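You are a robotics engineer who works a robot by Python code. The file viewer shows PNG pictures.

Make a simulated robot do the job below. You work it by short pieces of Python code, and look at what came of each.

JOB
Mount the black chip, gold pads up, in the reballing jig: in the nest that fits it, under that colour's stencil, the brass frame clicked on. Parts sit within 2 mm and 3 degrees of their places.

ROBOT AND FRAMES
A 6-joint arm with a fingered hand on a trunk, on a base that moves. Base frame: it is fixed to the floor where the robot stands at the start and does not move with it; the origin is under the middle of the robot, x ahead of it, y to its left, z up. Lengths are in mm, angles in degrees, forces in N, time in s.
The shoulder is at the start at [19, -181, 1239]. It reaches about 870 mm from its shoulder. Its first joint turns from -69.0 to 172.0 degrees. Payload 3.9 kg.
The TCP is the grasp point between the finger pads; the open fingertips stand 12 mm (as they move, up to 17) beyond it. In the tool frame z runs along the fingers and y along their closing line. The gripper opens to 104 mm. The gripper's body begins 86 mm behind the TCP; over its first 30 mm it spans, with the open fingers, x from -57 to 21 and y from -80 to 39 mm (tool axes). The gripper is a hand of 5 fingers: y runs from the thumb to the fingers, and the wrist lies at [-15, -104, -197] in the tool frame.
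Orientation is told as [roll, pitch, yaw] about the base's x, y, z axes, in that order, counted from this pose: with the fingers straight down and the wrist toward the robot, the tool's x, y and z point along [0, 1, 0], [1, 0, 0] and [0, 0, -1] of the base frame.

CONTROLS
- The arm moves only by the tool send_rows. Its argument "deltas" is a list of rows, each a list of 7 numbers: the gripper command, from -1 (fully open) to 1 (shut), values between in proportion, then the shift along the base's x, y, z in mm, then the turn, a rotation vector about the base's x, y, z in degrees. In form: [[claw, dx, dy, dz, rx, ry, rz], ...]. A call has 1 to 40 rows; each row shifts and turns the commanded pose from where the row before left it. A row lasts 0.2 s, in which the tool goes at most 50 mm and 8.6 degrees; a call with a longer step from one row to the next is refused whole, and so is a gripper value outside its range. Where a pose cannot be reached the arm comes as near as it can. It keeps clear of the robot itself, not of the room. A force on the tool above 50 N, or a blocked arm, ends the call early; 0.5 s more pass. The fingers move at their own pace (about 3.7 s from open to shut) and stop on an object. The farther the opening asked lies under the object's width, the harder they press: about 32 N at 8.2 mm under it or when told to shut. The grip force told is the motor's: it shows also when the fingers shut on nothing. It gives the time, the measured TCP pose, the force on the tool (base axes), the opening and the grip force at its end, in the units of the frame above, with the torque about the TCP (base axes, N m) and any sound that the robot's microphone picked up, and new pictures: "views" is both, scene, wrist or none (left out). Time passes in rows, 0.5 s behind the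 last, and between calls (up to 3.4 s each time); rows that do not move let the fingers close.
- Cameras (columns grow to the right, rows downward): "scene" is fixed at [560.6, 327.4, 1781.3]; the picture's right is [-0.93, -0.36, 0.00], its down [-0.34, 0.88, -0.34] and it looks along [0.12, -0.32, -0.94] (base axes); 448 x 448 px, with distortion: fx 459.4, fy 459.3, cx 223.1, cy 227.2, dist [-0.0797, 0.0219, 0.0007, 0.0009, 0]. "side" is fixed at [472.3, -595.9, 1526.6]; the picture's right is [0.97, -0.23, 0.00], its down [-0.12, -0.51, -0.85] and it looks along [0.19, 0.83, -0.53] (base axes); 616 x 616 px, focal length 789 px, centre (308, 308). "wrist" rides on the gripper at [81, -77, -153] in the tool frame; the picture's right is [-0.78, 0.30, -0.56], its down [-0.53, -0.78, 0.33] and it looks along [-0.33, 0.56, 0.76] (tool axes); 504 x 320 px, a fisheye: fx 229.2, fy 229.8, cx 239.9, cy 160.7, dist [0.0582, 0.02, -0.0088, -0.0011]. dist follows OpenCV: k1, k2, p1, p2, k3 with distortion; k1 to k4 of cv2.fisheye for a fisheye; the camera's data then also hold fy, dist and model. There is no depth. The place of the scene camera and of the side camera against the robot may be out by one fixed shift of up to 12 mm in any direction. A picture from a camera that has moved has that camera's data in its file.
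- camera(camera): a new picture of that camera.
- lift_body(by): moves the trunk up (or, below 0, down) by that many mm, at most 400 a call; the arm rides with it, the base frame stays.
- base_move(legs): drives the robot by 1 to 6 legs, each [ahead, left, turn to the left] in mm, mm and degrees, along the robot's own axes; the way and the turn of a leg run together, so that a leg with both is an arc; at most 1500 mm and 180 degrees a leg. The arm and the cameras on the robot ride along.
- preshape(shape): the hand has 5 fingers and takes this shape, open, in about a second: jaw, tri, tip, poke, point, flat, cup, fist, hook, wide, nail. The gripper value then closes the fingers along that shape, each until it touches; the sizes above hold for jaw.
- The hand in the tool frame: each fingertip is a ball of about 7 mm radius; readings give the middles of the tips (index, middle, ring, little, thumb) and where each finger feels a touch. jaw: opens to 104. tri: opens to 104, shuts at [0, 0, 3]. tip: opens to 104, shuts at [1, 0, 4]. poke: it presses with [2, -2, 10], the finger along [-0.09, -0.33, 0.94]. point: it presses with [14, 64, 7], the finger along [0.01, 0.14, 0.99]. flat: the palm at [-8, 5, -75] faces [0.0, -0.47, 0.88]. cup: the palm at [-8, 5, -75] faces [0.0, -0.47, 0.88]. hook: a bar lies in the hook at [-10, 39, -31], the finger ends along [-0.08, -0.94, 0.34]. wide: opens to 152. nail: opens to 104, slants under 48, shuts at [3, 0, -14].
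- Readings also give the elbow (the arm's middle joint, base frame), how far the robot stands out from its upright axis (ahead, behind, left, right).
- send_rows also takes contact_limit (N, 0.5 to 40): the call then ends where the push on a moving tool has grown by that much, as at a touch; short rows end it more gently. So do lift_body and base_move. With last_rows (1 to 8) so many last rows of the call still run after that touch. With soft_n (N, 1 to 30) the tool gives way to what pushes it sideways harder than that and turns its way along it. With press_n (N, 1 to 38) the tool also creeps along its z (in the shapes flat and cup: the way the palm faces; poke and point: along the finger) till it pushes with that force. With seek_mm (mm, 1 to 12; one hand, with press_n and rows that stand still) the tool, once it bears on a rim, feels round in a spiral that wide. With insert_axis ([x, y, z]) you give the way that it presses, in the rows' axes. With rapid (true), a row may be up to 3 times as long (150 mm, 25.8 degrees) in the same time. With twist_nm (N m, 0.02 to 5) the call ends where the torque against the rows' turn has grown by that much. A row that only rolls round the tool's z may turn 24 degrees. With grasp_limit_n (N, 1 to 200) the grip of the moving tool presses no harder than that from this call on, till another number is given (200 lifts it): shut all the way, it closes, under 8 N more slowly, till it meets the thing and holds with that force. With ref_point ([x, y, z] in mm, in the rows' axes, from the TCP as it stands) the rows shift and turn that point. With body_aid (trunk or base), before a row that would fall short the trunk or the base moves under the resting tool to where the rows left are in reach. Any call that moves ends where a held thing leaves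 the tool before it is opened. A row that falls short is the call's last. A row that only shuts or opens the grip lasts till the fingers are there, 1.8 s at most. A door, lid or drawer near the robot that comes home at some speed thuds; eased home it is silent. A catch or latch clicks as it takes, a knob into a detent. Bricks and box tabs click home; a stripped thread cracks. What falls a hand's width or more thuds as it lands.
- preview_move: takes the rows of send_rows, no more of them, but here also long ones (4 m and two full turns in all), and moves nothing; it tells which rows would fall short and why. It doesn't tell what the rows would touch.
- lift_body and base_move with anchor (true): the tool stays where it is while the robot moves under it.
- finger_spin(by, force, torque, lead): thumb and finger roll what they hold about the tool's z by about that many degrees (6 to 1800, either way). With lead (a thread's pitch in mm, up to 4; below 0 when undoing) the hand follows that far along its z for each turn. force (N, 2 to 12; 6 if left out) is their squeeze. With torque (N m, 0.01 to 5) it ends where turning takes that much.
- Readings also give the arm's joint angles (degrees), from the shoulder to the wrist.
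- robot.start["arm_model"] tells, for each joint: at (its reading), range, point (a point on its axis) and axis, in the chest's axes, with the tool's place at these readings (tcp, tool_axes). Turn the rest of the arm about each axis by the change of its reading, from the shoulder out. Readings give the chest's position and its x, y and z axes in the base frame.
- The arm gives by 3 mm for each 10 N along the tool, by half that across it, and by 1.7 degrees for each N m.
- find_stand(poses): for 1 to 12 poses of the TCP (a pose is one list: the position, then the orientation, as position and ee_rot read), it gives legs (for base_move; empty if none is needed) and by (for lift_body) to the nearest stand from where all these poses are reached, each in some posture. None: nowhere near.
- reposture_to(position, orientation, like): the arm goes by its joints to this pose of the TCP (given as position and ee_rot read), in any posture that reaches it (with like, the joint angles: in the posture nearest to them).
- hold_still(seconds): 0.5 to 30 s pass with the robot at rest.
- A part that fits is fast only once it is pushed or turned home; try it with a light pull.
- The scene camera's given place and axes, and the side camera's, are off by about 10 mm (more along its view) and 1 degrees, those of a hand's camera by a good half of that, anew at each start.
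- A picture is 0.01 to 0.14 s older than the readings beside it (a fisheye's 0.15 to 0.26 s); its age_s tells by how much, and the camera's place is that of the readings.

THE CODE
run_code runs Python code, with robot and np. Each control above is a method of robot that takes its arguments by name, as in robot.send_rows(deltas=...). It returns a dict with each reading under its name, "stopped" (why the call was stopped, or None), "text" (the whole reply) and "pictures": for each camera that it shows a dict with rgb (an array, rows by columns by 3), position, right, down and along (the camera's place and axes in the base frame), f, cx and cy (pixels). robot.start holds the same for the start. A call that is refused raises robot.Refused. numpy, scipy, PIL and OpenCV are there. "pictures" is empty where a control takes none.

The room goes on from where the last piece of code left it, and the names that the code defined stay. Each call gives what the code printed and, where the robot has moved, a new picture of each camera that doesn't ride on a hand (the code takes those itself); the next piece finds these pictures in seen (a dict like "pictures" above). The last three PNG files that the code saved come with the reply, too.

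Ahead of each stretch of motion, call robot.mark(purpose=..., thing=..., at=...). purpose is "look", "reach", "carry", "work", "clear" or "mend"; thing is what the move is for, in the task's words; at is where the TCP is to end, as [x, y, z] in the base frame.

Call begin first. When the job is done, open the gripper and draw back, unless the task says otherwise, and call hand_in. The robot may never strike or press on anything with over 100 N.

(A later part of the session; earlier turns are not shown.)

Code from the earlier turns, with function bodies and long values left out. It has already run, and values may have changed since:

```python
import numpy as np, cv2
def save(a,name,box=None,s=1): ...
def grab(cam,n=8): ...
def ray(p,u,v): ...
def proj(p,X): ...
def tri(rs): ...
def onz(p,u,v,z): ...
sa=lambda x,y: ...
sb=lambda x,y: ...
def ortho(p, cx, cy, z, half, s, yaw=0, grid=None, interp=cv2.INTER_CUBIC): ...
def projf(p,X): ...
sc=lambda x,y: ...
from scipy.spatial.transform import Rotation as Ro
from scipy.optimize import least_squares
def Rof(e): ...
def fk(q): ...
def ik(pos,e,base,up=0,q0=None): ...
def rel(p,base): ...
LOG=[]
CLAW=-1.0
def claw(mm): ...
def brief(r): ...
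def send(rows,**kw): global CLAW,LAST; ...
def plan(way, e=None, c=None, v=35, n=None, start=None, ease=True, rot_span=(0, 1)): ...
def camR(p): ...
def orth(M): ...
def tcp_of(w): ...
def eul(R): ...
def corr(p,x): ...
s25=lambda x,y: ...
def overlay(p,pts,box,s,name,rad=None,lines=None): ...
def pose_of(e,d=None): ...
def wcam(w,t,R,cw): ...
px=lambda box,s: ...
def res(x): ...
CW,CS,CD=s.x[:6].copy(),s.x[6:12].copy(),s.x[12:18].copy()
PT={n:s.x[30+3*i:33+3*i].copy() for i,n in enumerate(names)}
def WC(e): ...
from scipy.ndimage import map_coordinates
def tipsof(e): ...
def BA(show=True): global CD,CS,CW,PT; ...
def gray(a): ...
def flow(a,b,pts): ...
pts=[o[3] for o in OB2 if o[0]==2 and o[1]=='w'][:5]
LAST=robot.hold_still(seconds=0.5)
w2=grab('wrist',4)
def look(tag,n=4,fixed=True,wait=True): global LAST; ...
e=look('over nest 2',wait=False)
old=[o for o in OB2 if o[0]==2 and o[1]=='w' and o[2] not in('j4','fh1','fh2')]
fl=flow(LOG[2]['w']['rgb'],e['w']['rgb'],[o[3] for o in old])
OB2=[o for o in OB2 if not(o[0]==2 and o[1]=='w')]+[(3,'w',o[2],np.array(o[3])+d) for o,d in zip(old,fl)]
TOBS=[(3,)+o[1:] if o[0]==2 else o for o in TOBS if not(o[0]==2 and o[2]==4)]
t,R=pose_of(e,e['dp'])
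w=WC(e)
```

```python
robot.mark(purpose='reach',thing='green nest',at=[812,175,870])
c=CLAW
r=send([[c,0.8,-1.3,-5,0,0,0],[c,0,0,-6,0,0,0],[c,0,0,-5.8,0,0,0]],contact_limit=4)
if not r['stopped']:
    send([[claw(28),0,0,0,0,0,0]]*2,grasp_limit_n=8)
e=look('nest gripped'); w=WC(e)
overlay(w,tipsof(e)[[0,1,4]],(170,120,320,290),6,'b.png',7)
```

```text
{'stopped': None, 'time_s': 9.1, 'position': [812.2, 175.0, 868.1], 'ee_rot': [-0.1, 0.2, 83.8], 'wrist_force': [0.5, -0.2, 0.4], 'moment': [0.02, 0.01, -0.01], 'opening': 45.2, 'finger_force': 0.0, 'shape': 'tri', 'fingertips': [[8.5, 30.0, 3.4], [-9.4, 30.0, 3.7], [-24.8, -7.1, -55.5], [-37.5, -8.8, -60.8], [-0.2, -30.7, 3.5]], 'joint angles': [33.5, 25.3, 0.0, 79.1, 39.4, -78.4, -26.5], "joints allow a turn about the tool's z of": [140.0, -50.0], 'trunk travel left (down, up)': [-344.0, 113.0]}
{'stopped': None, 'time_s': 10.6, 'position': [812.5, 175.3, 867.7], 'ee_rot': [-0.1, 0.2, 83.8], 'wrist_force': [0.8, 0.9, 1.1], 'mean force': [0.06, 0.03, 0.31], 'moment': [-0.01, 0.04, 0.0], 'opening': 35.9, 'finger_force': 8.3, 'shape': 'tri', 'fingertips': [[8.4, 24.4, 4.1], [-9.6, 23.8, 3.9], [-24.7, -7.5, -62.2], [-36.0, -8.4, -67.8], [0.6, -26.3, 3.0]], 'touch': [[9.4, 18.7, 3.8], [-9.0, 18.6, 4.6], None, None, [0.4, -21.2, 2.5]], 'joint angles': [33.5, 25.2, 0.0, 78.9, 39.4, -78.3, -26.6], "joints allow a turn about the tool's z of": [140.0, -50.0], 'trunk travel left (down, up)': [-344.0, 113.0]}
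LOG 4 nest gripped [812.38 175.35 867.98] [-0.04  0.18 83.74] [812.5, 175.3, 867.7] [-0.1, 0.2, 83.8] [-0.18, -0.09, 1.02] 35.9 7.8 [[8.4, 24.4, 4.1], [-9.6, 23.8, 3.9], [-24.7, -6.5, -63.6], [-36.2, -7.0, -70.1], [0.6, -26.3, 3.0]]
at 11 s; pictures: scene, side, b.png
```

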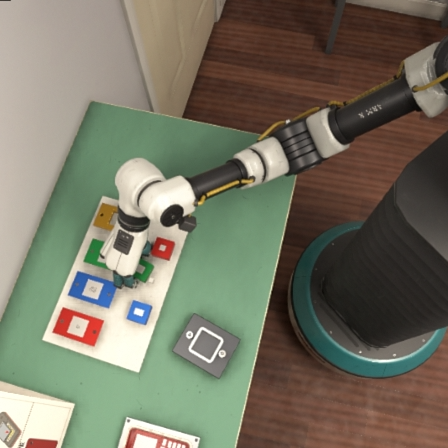

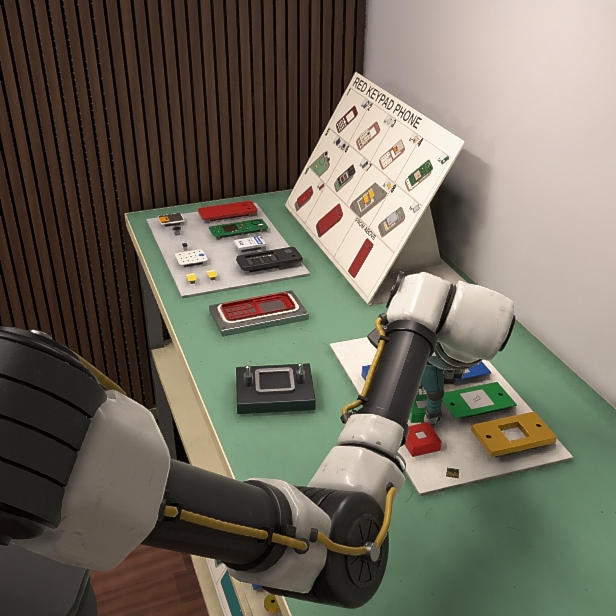

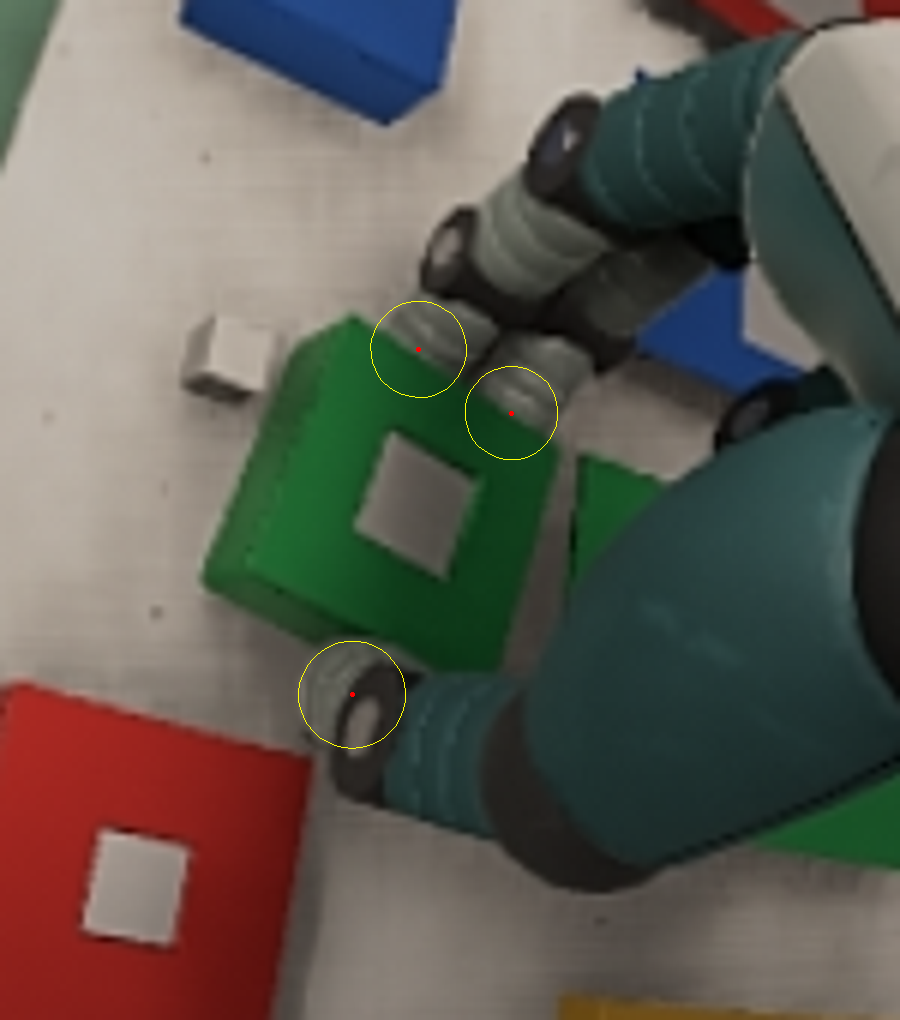

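```python
robot.mark(purpose='carry',thing='green nest',at=[628.6,268.3,883])
p=LAST['position']
send(plan([[p[0],p[1],940],[628.6,268.3,945],[628.6,268.3,900]],[0,0,81.9],v=42,rot_span=(.2,.8)))
e=look('nest over jig'); w=WC(e)
save(e['w']['rgb'],'a.png',(150,110,330,290),6)
```

```text
{'stopped': None, 'time_s': 13.7, 'position': [629.6, 266.8, 897.7], 'ee_rot': [-0.1, -0.1, 82.0], 'wrist_force': [0.2, 0.0, -0.7], 'moment': [-0.01, 0.06, 0.02], 'opening': 35.7, 'finger_force': 8.3, 'shape': 'tri', 'fingertips': [[8.4, 24.4, 4.1], [-9.6, 23.8, 3.9], [-25.2, -4.6, -65.0], [-36.9, -4.6, -70.7], [0.6, -26.3, 3.0]], 'touch': [[8.9, 18.8, 4.2], [-8.7, 19.6, 3.7], None, None, [0.6, -21.7, 2.6]], 'joint angles': [31.1, -5.0, 0.0, 94.8, 7.4, -88.6, -17.9], "joints allow a turn about the tool's z of": [20.0, -100.0], 'trunk travel left (down, up)': [-344.0, 113.0]}
LOG 5 nest over jig [629.31 267.37 898.74] [-0.07 -0.17 81.96] [629.6, 266.9, 898.0] [-0.1, -0.1, 82.0] [0.07, -0.1, -0.33] 35.7 7.8 [[8.4, 24.4, 4.1], [-9.6, 23.8, 3.9], [-25.2, -4.6, -65.0], [-36.9, -4.6, -70.7], [0.6, -26.3, 3.0]]
at 14 s; pictures: scene, side, a.png
```

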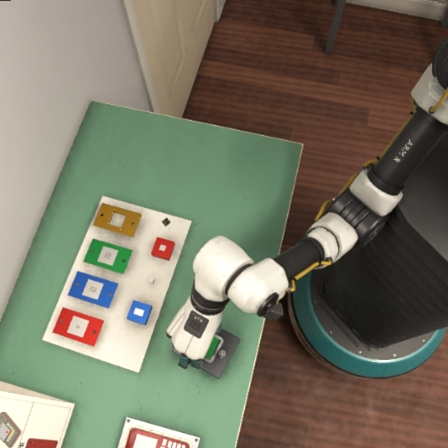

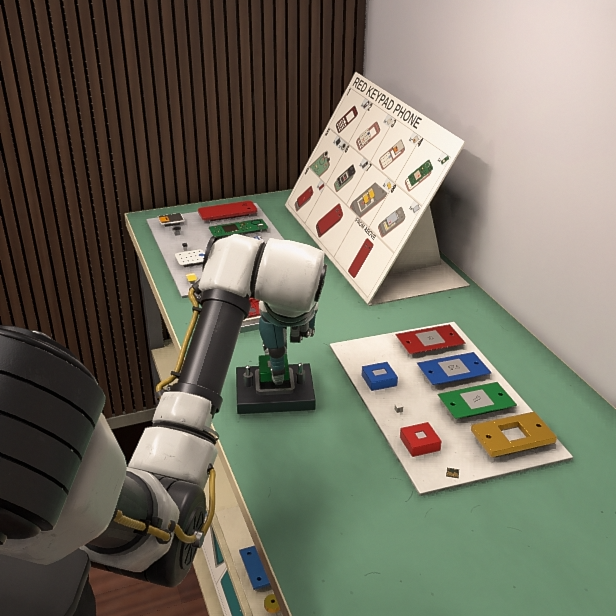

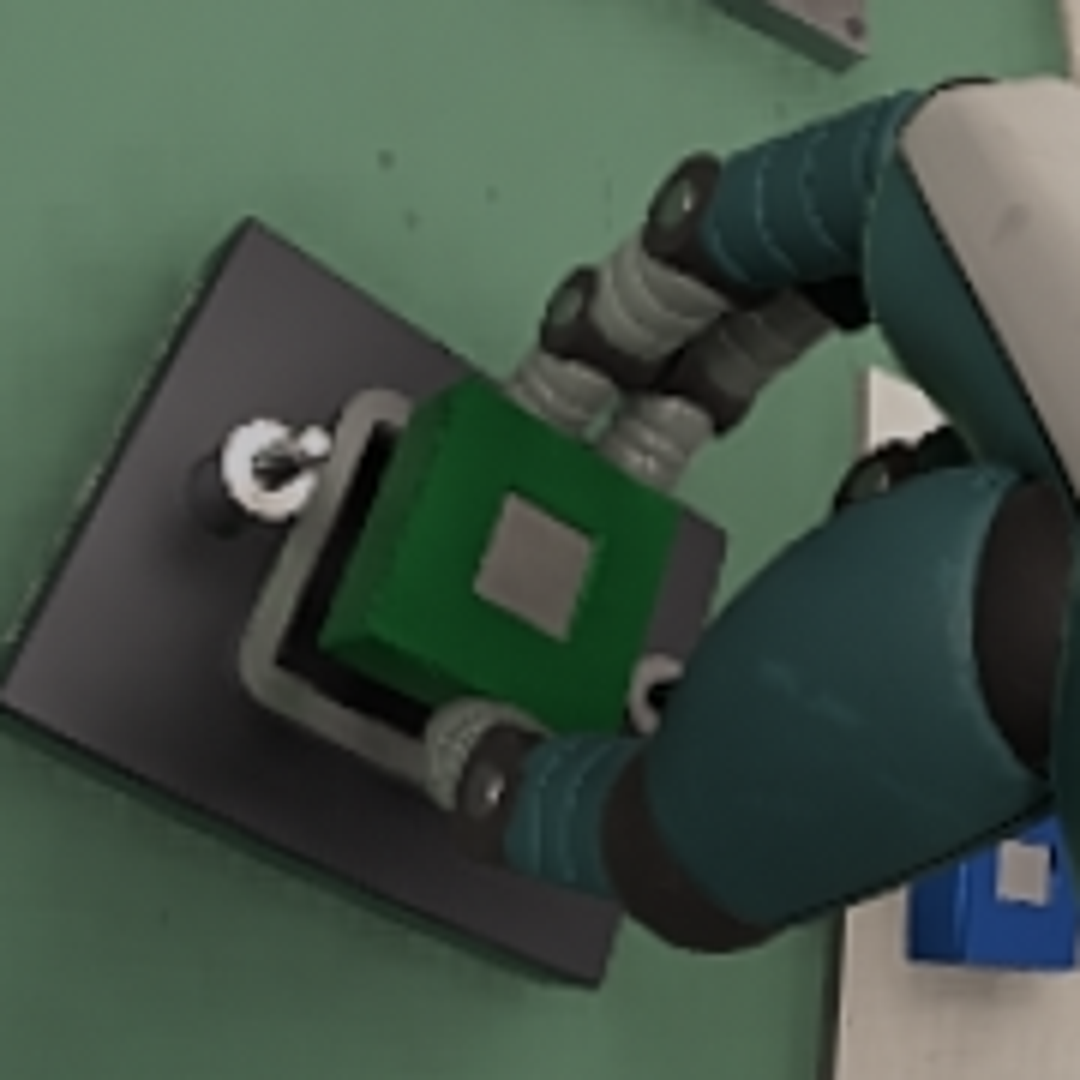

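```python
f=px((150,110),6)
for n,a in dict(j4=(250,216),j1=(-2,697),j2=(601,978),j3=(727,533),mat4=(870,365),blue=(1024,872)).items(): OB2.append((5,'w',n,f(*a)))
BA()
def sides(hx,hy,z=0,m=2.5,which='NESW',rng={}):
    o=[]
    for k in which:
        h=hx if k in'NS' else hy
        for a,b in rng.get(k,[(-h+m,h-m)]):
            o.append({'N':([a,hy,z],[b,hy,z]),'S':([a,-hy,z],[b,-hy,z]),'E':([hx,a,z],[hx,b,z]),'W':([-hx,a,z],[-hx,b,z])}[k])
    return o
def place(x,L): return np.atleast_2d(np.array(L,float))@Ro.from_euler('xyz',x[3:6],degrees=True).as_matrix().T+x[:3]
def edges(p,A,B,n,rg=2.0):
    T=np.linspace(0,1,n)[:,None]; X=A+(B-A)*T; uv=projf(p,X); tg=projf(p,X+(B-A)*1e-3)-uv; tg/=np.linalg.norm(tg,axis=1)[:,None]; nr=np.c_[-tg[:,1],tg[:,0]]
    ss=np.arange(-rg-.6,rg+.601,.05); prof=0
    for o in(-1,0,1):
        Q=uv[:,None]+nr[:,None]*ss[None,:,None]+o*tg[:,None]
        prof=prof+np.stack([map_coordinates(p['rgb'][...,c],[Q[...,1],Q[...,0]],order=3,mode='nearest') for c in range(3)],-1)/3
    g=np.linalg.norm(prof[:,24:]-prof[:,:-24],axis=2); k=g.argmax(1); s_=ss[12:-12][k]
    ok=(k>0)&(k<g.shape[1]-1)&(g.max(1)>8)
    return uv+nr*s_[:,None],nr,ok
def fitobj(items,x0,free,rg=(3,1.5,1.2),pri=None,verbose=True):
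    # items: (cam, fn(x)->local segments); x = xyz, rpy, extra sizes
    x=np.array(x0,float); free=list(free)
    for r_ in rg:
        M=[]
        for ii,(p,fn) in enumerate(items):
            for j,sg in enumerate(fn(x)):
                A,B=place(x,sg); n=max(2,int(np.linalg.norm(np.diff(projf(p,[A,B]),axis=0))))
                M.append((ii,j,n,*edges(p,A,B,n,r_)))
        def parts(y):
            xx=x.copy();xx[free]=y;out=[];S=[fn(xx) for p,fn in items]
            for ii,j,n,q,nr,ok in M:
                A,B=place(xx,S[ii][j]); out.append((((projf(items[ii][0],A+(B-A)*np.linspace(0,1,n)[:,None])-q)*nr).sum(1))[ok])
            return out,xx
        def res(y):
            out,xx=parts(y)
            return np.r_[np.concatenate(out),[(xx[i]-m)/sg for i,(m,sg) in (pri or {}).items()]]
        s=least_squares(res,x[free],loss='soft_l1',f_scale=.25); x[free]=s.x
    if verbose: print('fit',x,'rms',np.sqrt(np.mean(s.fun**2)).round(2),[round(float(np.median(a)),2) if len(a) else None for a in parts(s.x)[0]][:24])
    return x
def lines(x,S): return [place(x,np.linspace(a,b,8)) for a,b in S]
e=LOG[5]; w=WC(e)
JC=np.mean([PT[n] for n in('j1','j2','j3','j4')],0)
jf=lambda x:sides(x[6],x[7],rng={'N':[(-49,-8)],'E':[(22,39),(-40,-34)]})
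xj=fitobj([(w,jf)],[*JC,0,0,-8.1,52,42],[0,1,5,6,7])
nf=lambda x:sides(x[6],x[6],which='NE',rng={'E':[(-8,17)]})+sides(20,20,-15.5,which='WS',rng={'S':[(-17,-5)]})
pf=lambda x:sides(x[6],x[7],m=1.5)
t,R=pose_of(e,e['dp']); n0=t+R@[3,-1.3,-1.8]; print(n0)
xp=fitobj([(w,pf)],[*(n0-[0,0,.5]),0,0,-8,7.8,7.8],[0,1,5,6,7])
xn=fitobj([(w,nf)],[*n0,0,0,-8,19.7],[0,1,5])
overlay(w,[],(140,130,300,290),7,'a.png',lines=lines(xj,jf(xj))+lines(xn,nf(xn))+lines(xp,pf(xp))+lines(xj,sides(20.5,20.5,4,0))+lines(xj,sides(26.5,26.5,6,0)))
overlay(corr(e['d'],CD),[],(230,340,320,420),11,'b.png',lines=lines(xj,sides(xj[6],xj[7]))+lines(xn,sides(20,20,0,0))+lines(xn,sides(20,20,-16,0)))
```

```text
[[ 0.57 -4.86  0.31 -0.5  -0.37 -0.11]
 [ 1.37  4.21 -0.44 -0.37 -0.42  0.13]
 [-2.76 -2.92 -0.2  -0.05  0.27  0.03]
 [ 0.38  0.39 -0.6  -0.07 -0.04  0.12]
 [ 0.91  0.05 -0.84  0.01  0.04 -0.  ]
 [-0.49 -0.48  0.68 -0.09  0.12 -0.17]
 [-0.59 -0.03  0.7   0.05 -0.07  0.02]] [0.68 0.82 1.06 0.19 0.16 0.18] 0.20637976193328553
bh1 [847.66 246.7  865.12] [1.19 1.09 1.33]
blue [774.75 256.91 869.55] [0.92 0.92 1.25]
chip [804.94  57.88 855.45] [1.09 0.89 1.35]
fh1 [864.88  91.81 872.43] [1.16 0.91 1.33]
fh2 [936.42  97.27 872.39] [1.4  1.09 1.34]
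gh1 [850.05 171.1  865.13] [1.09 0.9  1.32]
gh2 [921.27 176.58 865.1 ] [1.34 1.14 1.33]
green [808.43 173.09 869.53] [0.96 0.81 1.25]
j1 [568.74 233.22 867.83] [0.92 0.94 1.29]
j2 [671.6  218.71 867.94] [0.84 0.82 1.27]
j3 [683.86 301.68 867.86] [0.9  0.99 1.27]
j4 [580.36 316.41 867.83] [0.99 1.14 1.29]
mat1 [754.48  35.27 853.51] [1.09 0.91 1.33]
mat2 [962.67  51.56 853.52] [1.61 1.24 1.34]
mat3 [937.6  378.91 853.56] [1.54 1.58 1.35]
mat4 [730.1  363.42 853.54] [1.04 1.24 1.33]
pinL [590.9  272.96 898.52] [0.93 1.06 1.31]
pinR [661.42 262.91 897.11] [0.85 1.   1.34]
red [785.42 117.23 869.52] [0.95 0.76 1.25]
rh1 [841.26 324.92 865.09] [1.16 1.24 1.33]
fit [626.7  267.25 867.86   0.     0.    -8.24  52.23  42.27] rms 0.11 [-0.0, -0.04, 0.08, 0.0, -0.03]
[625.56 266.46 901.23]
fit [625.49 267.72 900.73   0.     0.    -7.86   7.7    7.69] rms 0.12 [-0.06, -0.0, 0.0, -0.01]
fit [625.81 267.97 901.23   0.     0.    -7.14  19.7 ] rms 0.27 [-0.04, 0.12, -0.04, -0.02]
at 14 s; pictures: a.png, b.png
```

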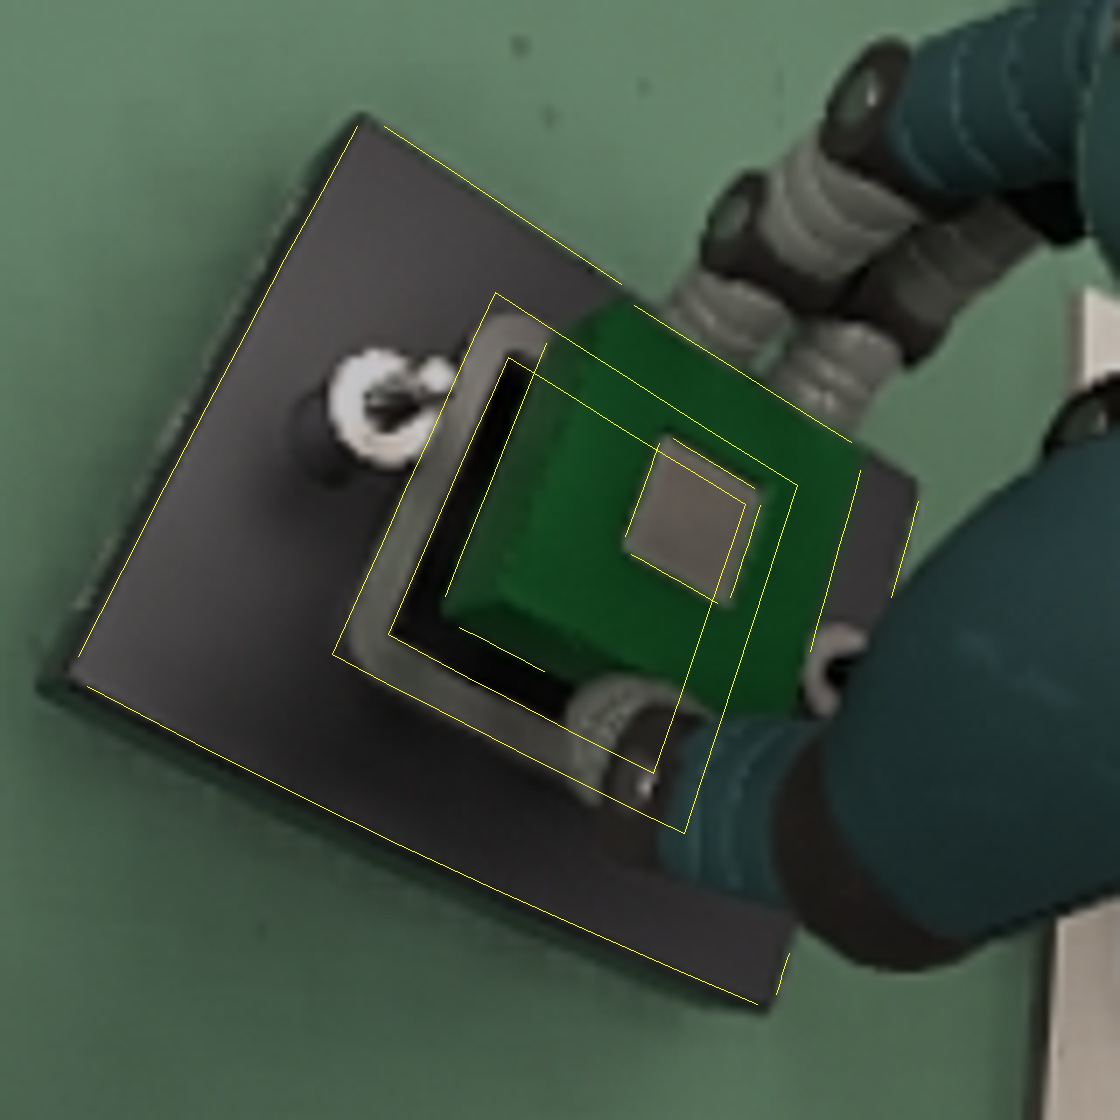

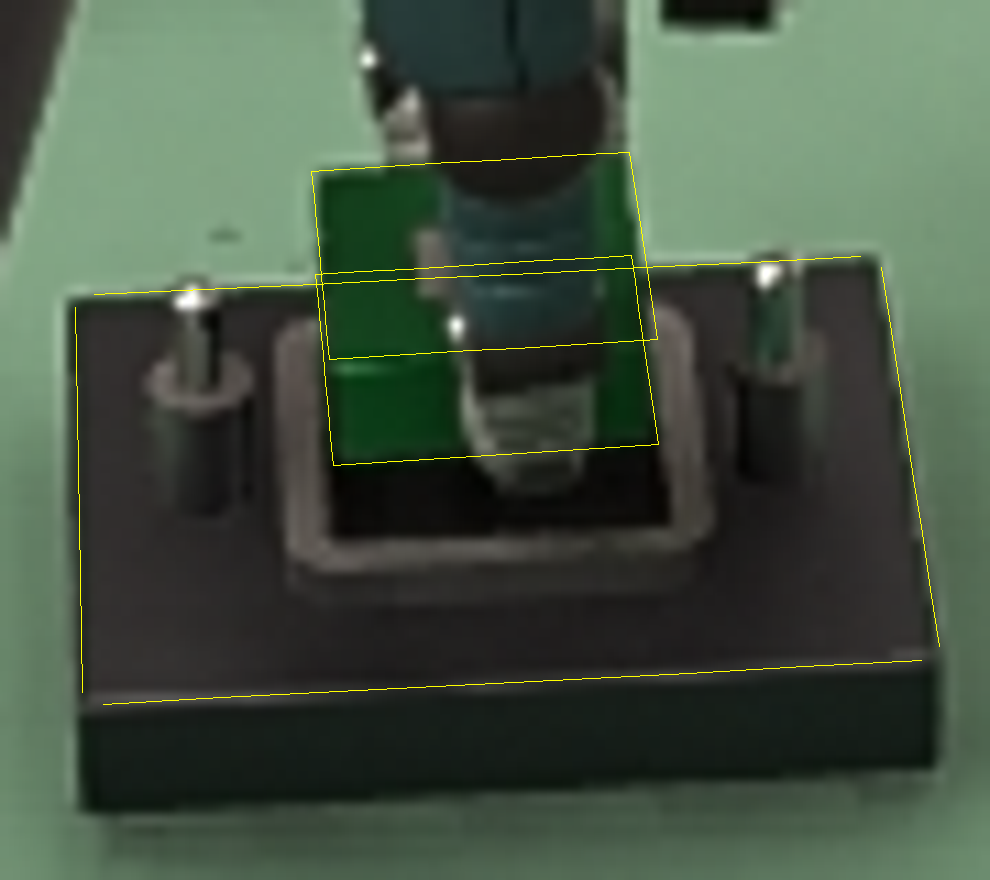

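```python
c=CLAW
send([[c,.7,-.7,-4,0,0,-.6]]+[[c,0,0,-3,0,0,0]]*3+[[c,0,0,-1.5,0,0,0]]*4,contact_limit=4)
e=look('nest down'); w=WC(e)
xj=fitobj([(w,jf)],xj,[0,1,2,5])
t,R=pose_of(e); n0=t+R@[3,-0.1,-1.8]; print(n0)
xp=fitobj([(w,pf)],[*(n0-[0,0,.5]),0,0,-8,7.8,7.8],[0,1,5,6,7])
overlay(w,[],(140,120,310,290),6,'a.png',lines=lines(xj,jf(xj))+lines(xp,pf(xp))+lines(xj,sides(20,20,16,0)))
save(e['d']['rgb'],'b.png',(230,340,320,420),11)
```

```text
{'stopped': "stopped in row 7: the force on the tool changed by as much as was asked; the commanded pose now lies on the row's line, as far along as the tool got", 'time_s': 16.2, 'position': [632.8, 267.5, 887.8], 'ee_rot': [-0.1, -0.1, 81.4], 'wrist_force': [-0.1, -0.3, 0.6], 'moment': [0.05, -0.02, -0.01], 'opening': 34.6, 'finger_force': 8.5, 'shape': 'tri', 'fingertips': [[8.4, 24.4, 4.1], [-9.6, 23.8, 3.9], [-25.1, -3.8, -66.2], [-36.9, -4.6, -70.7], [0.6, -26.3, 3.0]], 'touch': [[9.1, 18.5, 3.7], [-8.9, 19.9, 5.8], None, None, [0.4, -20.4, 3.2]], 'joint angles': [30.6, -4.7, 0.0, 93.4, 7.4, -86.6, -17.8], "joints allow a turn about the tool's z of": [20.0, -100.0], 'trunk travel left (down, up)': [-344.0, 113.0], 'stopped in row 7': "the force on the tool changed by as much as was asked; the commanded pose now lies on the row's line, as far along as the tool got"}
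LOG 6 nest down [631.8  267.58 887.84] [-0.06 -0.08 81.37] [632.4, 267.3, 887.8] [-0.1, -0.1, 81.4] [-0.19, -0.1, 0.04] 34.6 7.8 [[8.4, 24.4, 4.1], [-9.6, 23.8, 3.9], [-25.1, -3.8, -66.2], [-36.9, -4.6, -70.7], [0.6, -26.3, 3.0]]
fit [627.59 266.55 867.13   0.     0.    -8.33  52.23  42.27] rms 0.15 [-0.01, -0.0, -0.14, 0.04, 0.02]
[628.81 267.93 889.64]
fit [628.47 268.01 889.14   0.     0.    -8.78   7.61   7.67] rms 0.24 [-0.0, 0.0, 0.0, -0.0]
at 17 s; pictures: scene, side, a.png, b.png
```

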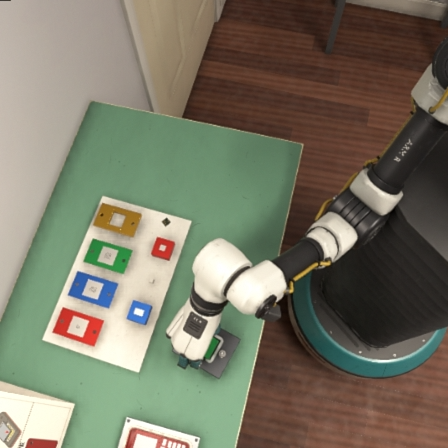

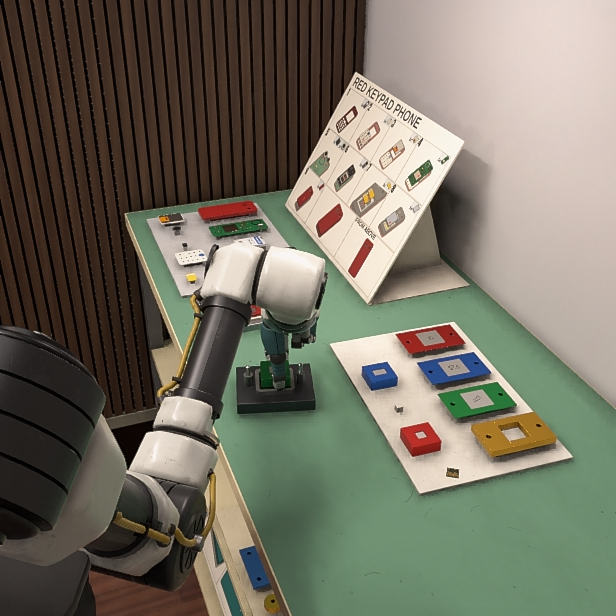

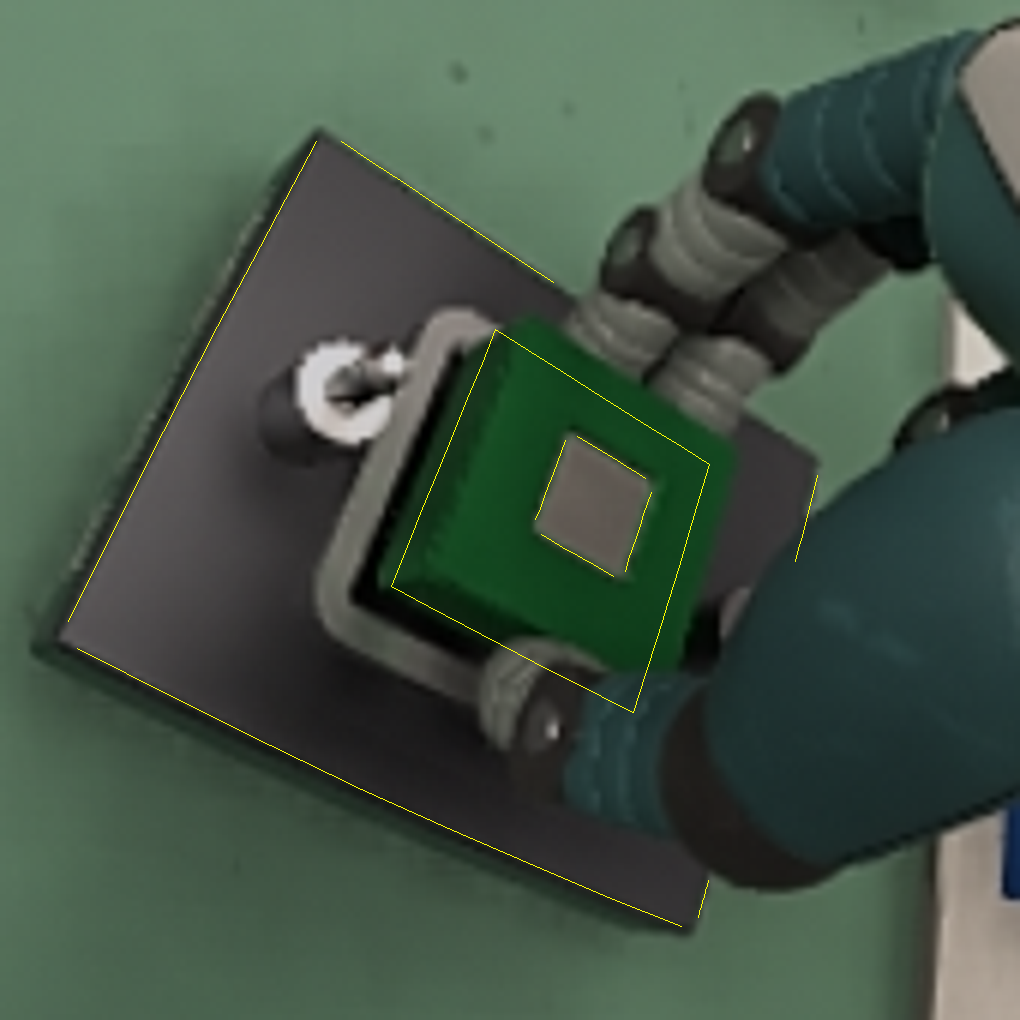

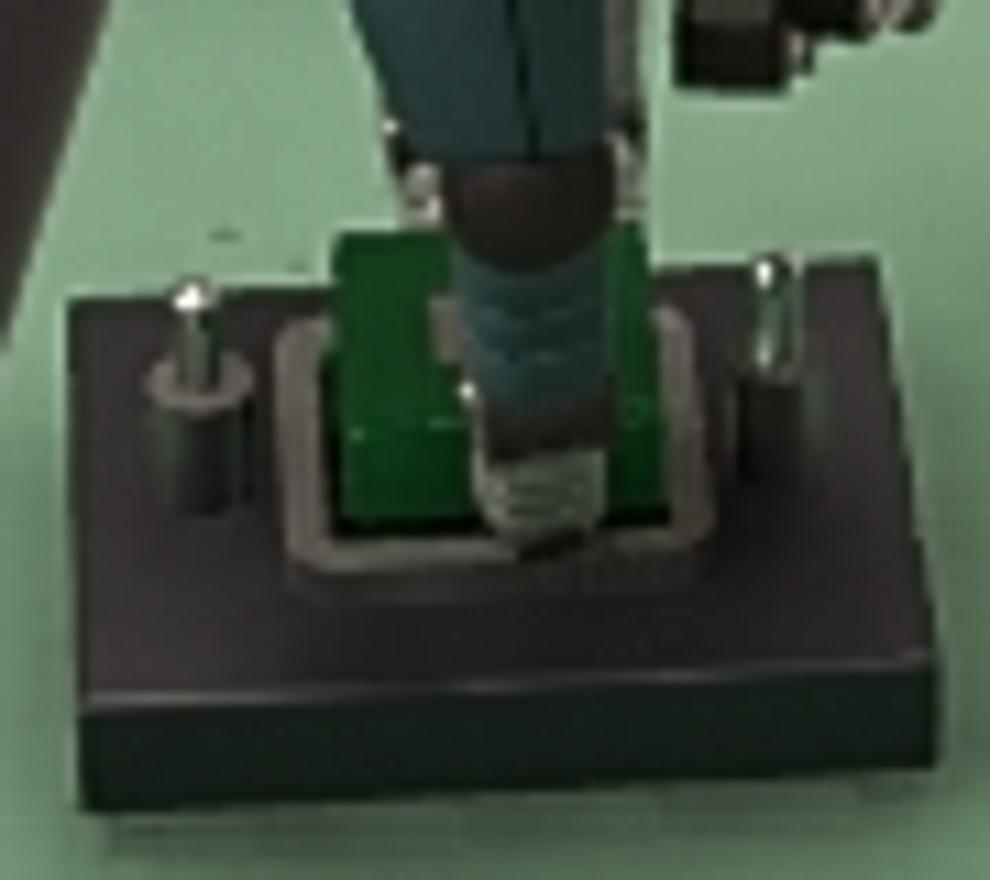

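```python
c=CLAW
send([[c,-1.0,-1.4,0,0,0,.2]]+[[c,0,0,-1.3,0,0,0]]*6,contact_limit=4)
e=look('nest down 2'); w=WC(e)
xj=fitobj([(w,jf)],xj,[0,1,2,5])
t,R=pose_of(e); n0=t+R@[3,-0.1,-1.8]; print(n0)
xp=fitobj([(w,pf)],[*(n0-[0,0,.5]),0,0,-8,7.8,7.8],[0,1,5,6,7])
overlay(w,[],(140,120,310,290),6,'a.png',lines=lines(xj,jf(xj))+lines(xp,pf(xp))+lines(xj,sides(20,20,16,0)))
save(e['d']['rgb'],'b.png',(230,340,320,420),11)
```

```text
{'stopped': "stopped in row 5: the force on the tool changed by as much as was asked; the commanded pose now lies on the row's line, as far along as the tool got", 'time_s': 18.2, 'position': [629.2, 265.9, 887.4], 'ee_rot': [-0.1, -0.1, 81.4], 'wrist_force': [0.2, 0.1, 0.7], 'moment': [0.03, -0.03, 0.01], 'opening': 34.6, 'finger_force': 8.0, 'shape': 'tri', 'fingertips': [[8.4, 24.4, 4.1], [-9.6, 23.8, 3.9], [-25.1, -3.8, -66.2], [-36.9, -4.6, -70.7], [1.0, -26.7, 3.0]], 'touch': [[8.3, 18.3, 4.1], [-10.1, 19.4, 6.7], None, None, [0.6, -20.9, 3.2]], 'joint angles': [30.2, -4.9, 0.0, 93.9, 7.2, -86.7, -17.8], "joints allow a turn about the tool's z of": [20.0, -100.0], 'trunk travel left (down, up)': [-344.0, 113.0], 'stopped in row 5': "the force on the tool changed by as much as was asked; the commanded pose now lies on the row's line, as far along as the tool got"}
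LOG 7 nest down 2 [629.3  266.09 887.97] [-0.06 -0.12 81.4 ] [629.2, 265.9, 887.4] [-0.1, -0.1, 81.4] [-0.06, -0.36, 0.62] 34.6 8.2 [[8.4, 24.4, 4.1], [-9.6, 23.8, 3.9], [-25.1, -3.8, -66.2], [-36.9, -4.6, -70.7], [1.0, -26.7, 3.0]]
fit [626.73 266.39 867.43   0.     0.    -8.32  52.23  42.27] rms 0.13 [-0.01, 0.08, -0.09, 0.01, 0.01]
[626.32 266.44 889.76]
fit [625.87 266.37 889.26   0.     0.    -8.67   7.7    7.68] rms 0.21 [-0.01, 0.04, 0.0, -0.01]
at 19 s; pictures: scene, side, a.png, b.png
```

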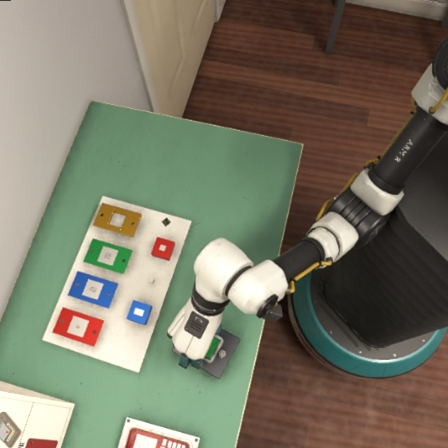

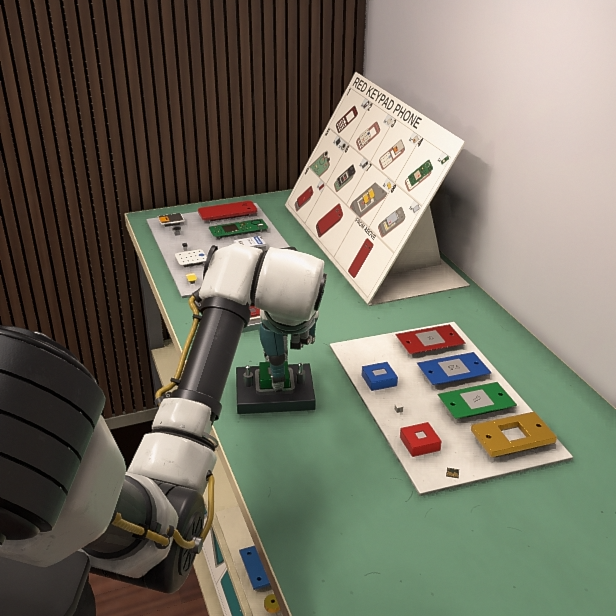

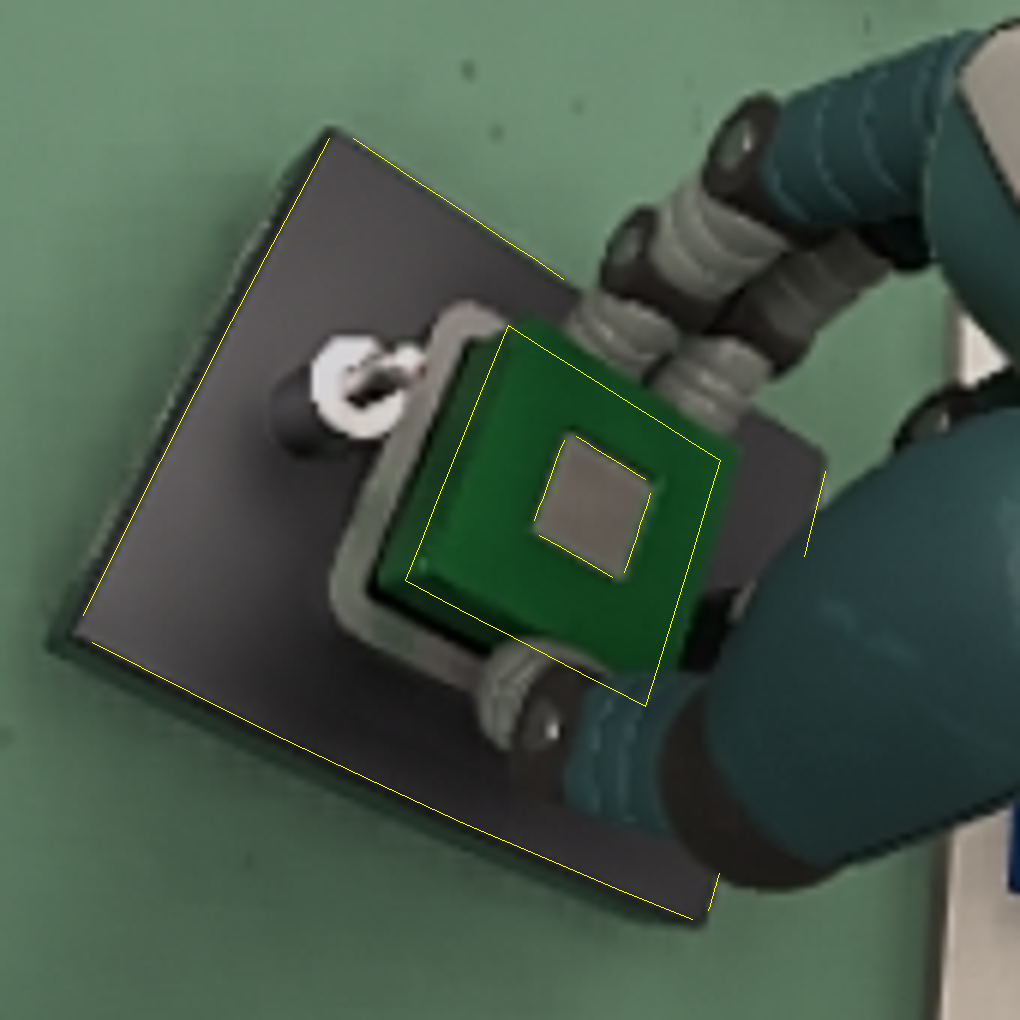

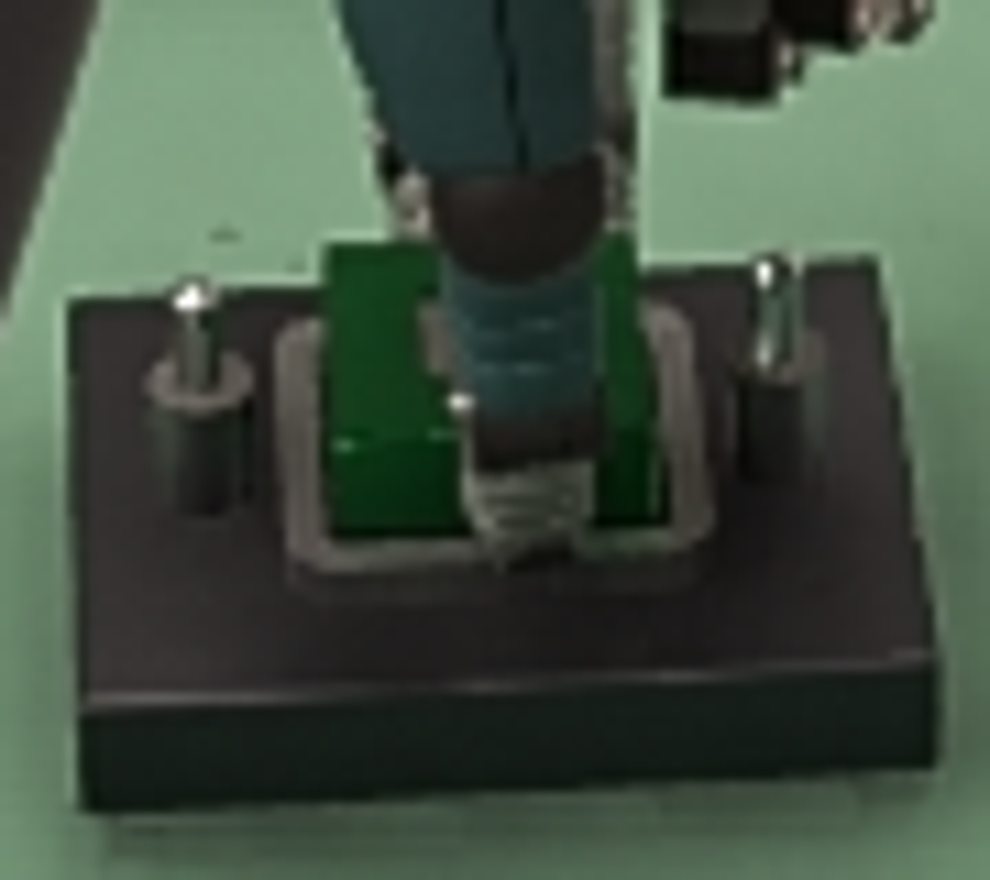

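```python
c=CLAW
robot.mark(purpose='carry',thing='green nest',at=[630,266,883])
send([[c,0.6,0,0,0,0,0]]+[[c,0,0,0,0,0,0]]*6,press_n=5)
e=look('nest press'); w=WC(e); print(LAST['text'])
xj=fitobj([(w,jf)],xj,[0,1,2,5])
t,R=pose_of(e); n0=t+R@[3,-0.1,-1.8]; print(n0)
xp=fitobj([(w,pf)],[*(n0-[0,0,.5]),0,0,-8,7.8,7.8],[0,1,5,6,7])
overlay(w,[],(140,120,310,290),6,'a.png',lines=lines(xj,jf(xj))+lines(xp,pf(xp))+lines(xj,sides(20,20,16,0)))
save(e['d']['rgb'],'b.png',(230,340,320,420),11)
```

```text
{'stopped': None, 'time_s': 20.3, 'position': [630.0, 266.8, 887.9], 'ee_rot': [-0.2, -0.4, 81.4], 'wrist_force': [-1.3, -0.9, 4.8], 'mean force': [-0.58, -0.22, 3.55], 'moment': [0.05, -0.04, -0.02], 'opening': 35.7, 'finger_force': 8.0, 'shape': 'tri', 'fingertips': [[8.4, 24.4, 4.1], [-8.5, 23.6, 3.3], [-25.1, -3.8, -66.2], [-36.9, -4.6, -70.7], [0.8, -27.8, 2.4]], 'touch': [[9.6, 18.9, 5.1], [-10.1, 19.4, 7.3], None, None, [0.3, -21.8, 3.9]], 'joint angles': [30.1, -4.9, 0.0, 93.8, 7.4, -86.3, -17.9], "joints allow a turn about the tool's z of": [20.0, -100.0], 'trunk travel left (down, up)': [-344.0, 113.0]}
LOG 8 nest press [629.37 267.5  887.56] [-0.12 -0.38 81.39] [630.0, 266.8, 887.9] [-0.2, -0.4, 81.4] [-1.15, -0.35, 3.9] 35.7 8.1 [[8.4, 24.4, 4.1], [-8.5, 23.6, 3.3], [-25.1, -3.8, -66.2], [-36.9, -4.6, -70.7], [0.8, -27.8, 2.4]]
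time_s: 20.8
position: [630.0, 266.8, 887.9]
ee_rot: [-0.2, -0.4, 81.4]
wrist_force: [-0.8, -0.7, 4.5]
mean force: [-1.15, -0.35, 3.9]
moment: [0.06, -0.03, 0.0]
opening: 35.7
finger_force: 8.1
shape: tri
fingertips: [[8.4, 24.4, 4.1], [-8.5, 23.6, 3.3], [-25.1, -3.8, -66.2], [-36.9, -4.6, -70.7], [0.8, -27.8, 2.4]]
touch: [[9.7, 19.0, 5.5], [-9.9, 19.6, 7.1], -, -, [0.5, -21.8, 4.1]]
joint angles: [30.1, -4.8, 0.0, 93.8, 7.4, -86.3, -17.9]
elbow: [437.8, -53.1, 963.0]
trunk travel left (down, up): [-344.0, 113.0]
robot x, y, heading: [201.7, -156.9, 60.7]
stands out: [639.0, 301.0, 284.0, 284.0]
chest position: [198.4, -174.0, 1239.8]
chest axes: [[0.4872, 0.8726, -0.0361], [-0.8731, 0.4875, 0.0015], [0.0189, 0.0308, 0.9993]]
fit [626.96 267.33 867.97   0.     0.    -8.41  52.23  42.27] rms 0.16 [-0.04, 0.05, -0.19, 0.01, -0.0]
[626.38 267.83 889.36]
fit [625.74 267.62 888.86   0.     0.    -8.61   7.74   7.75] rms 0.09 [-0.04, -0.0, 0.0, -0.02]
at 21 s; pictures: scene, side, a.png, b.png
```

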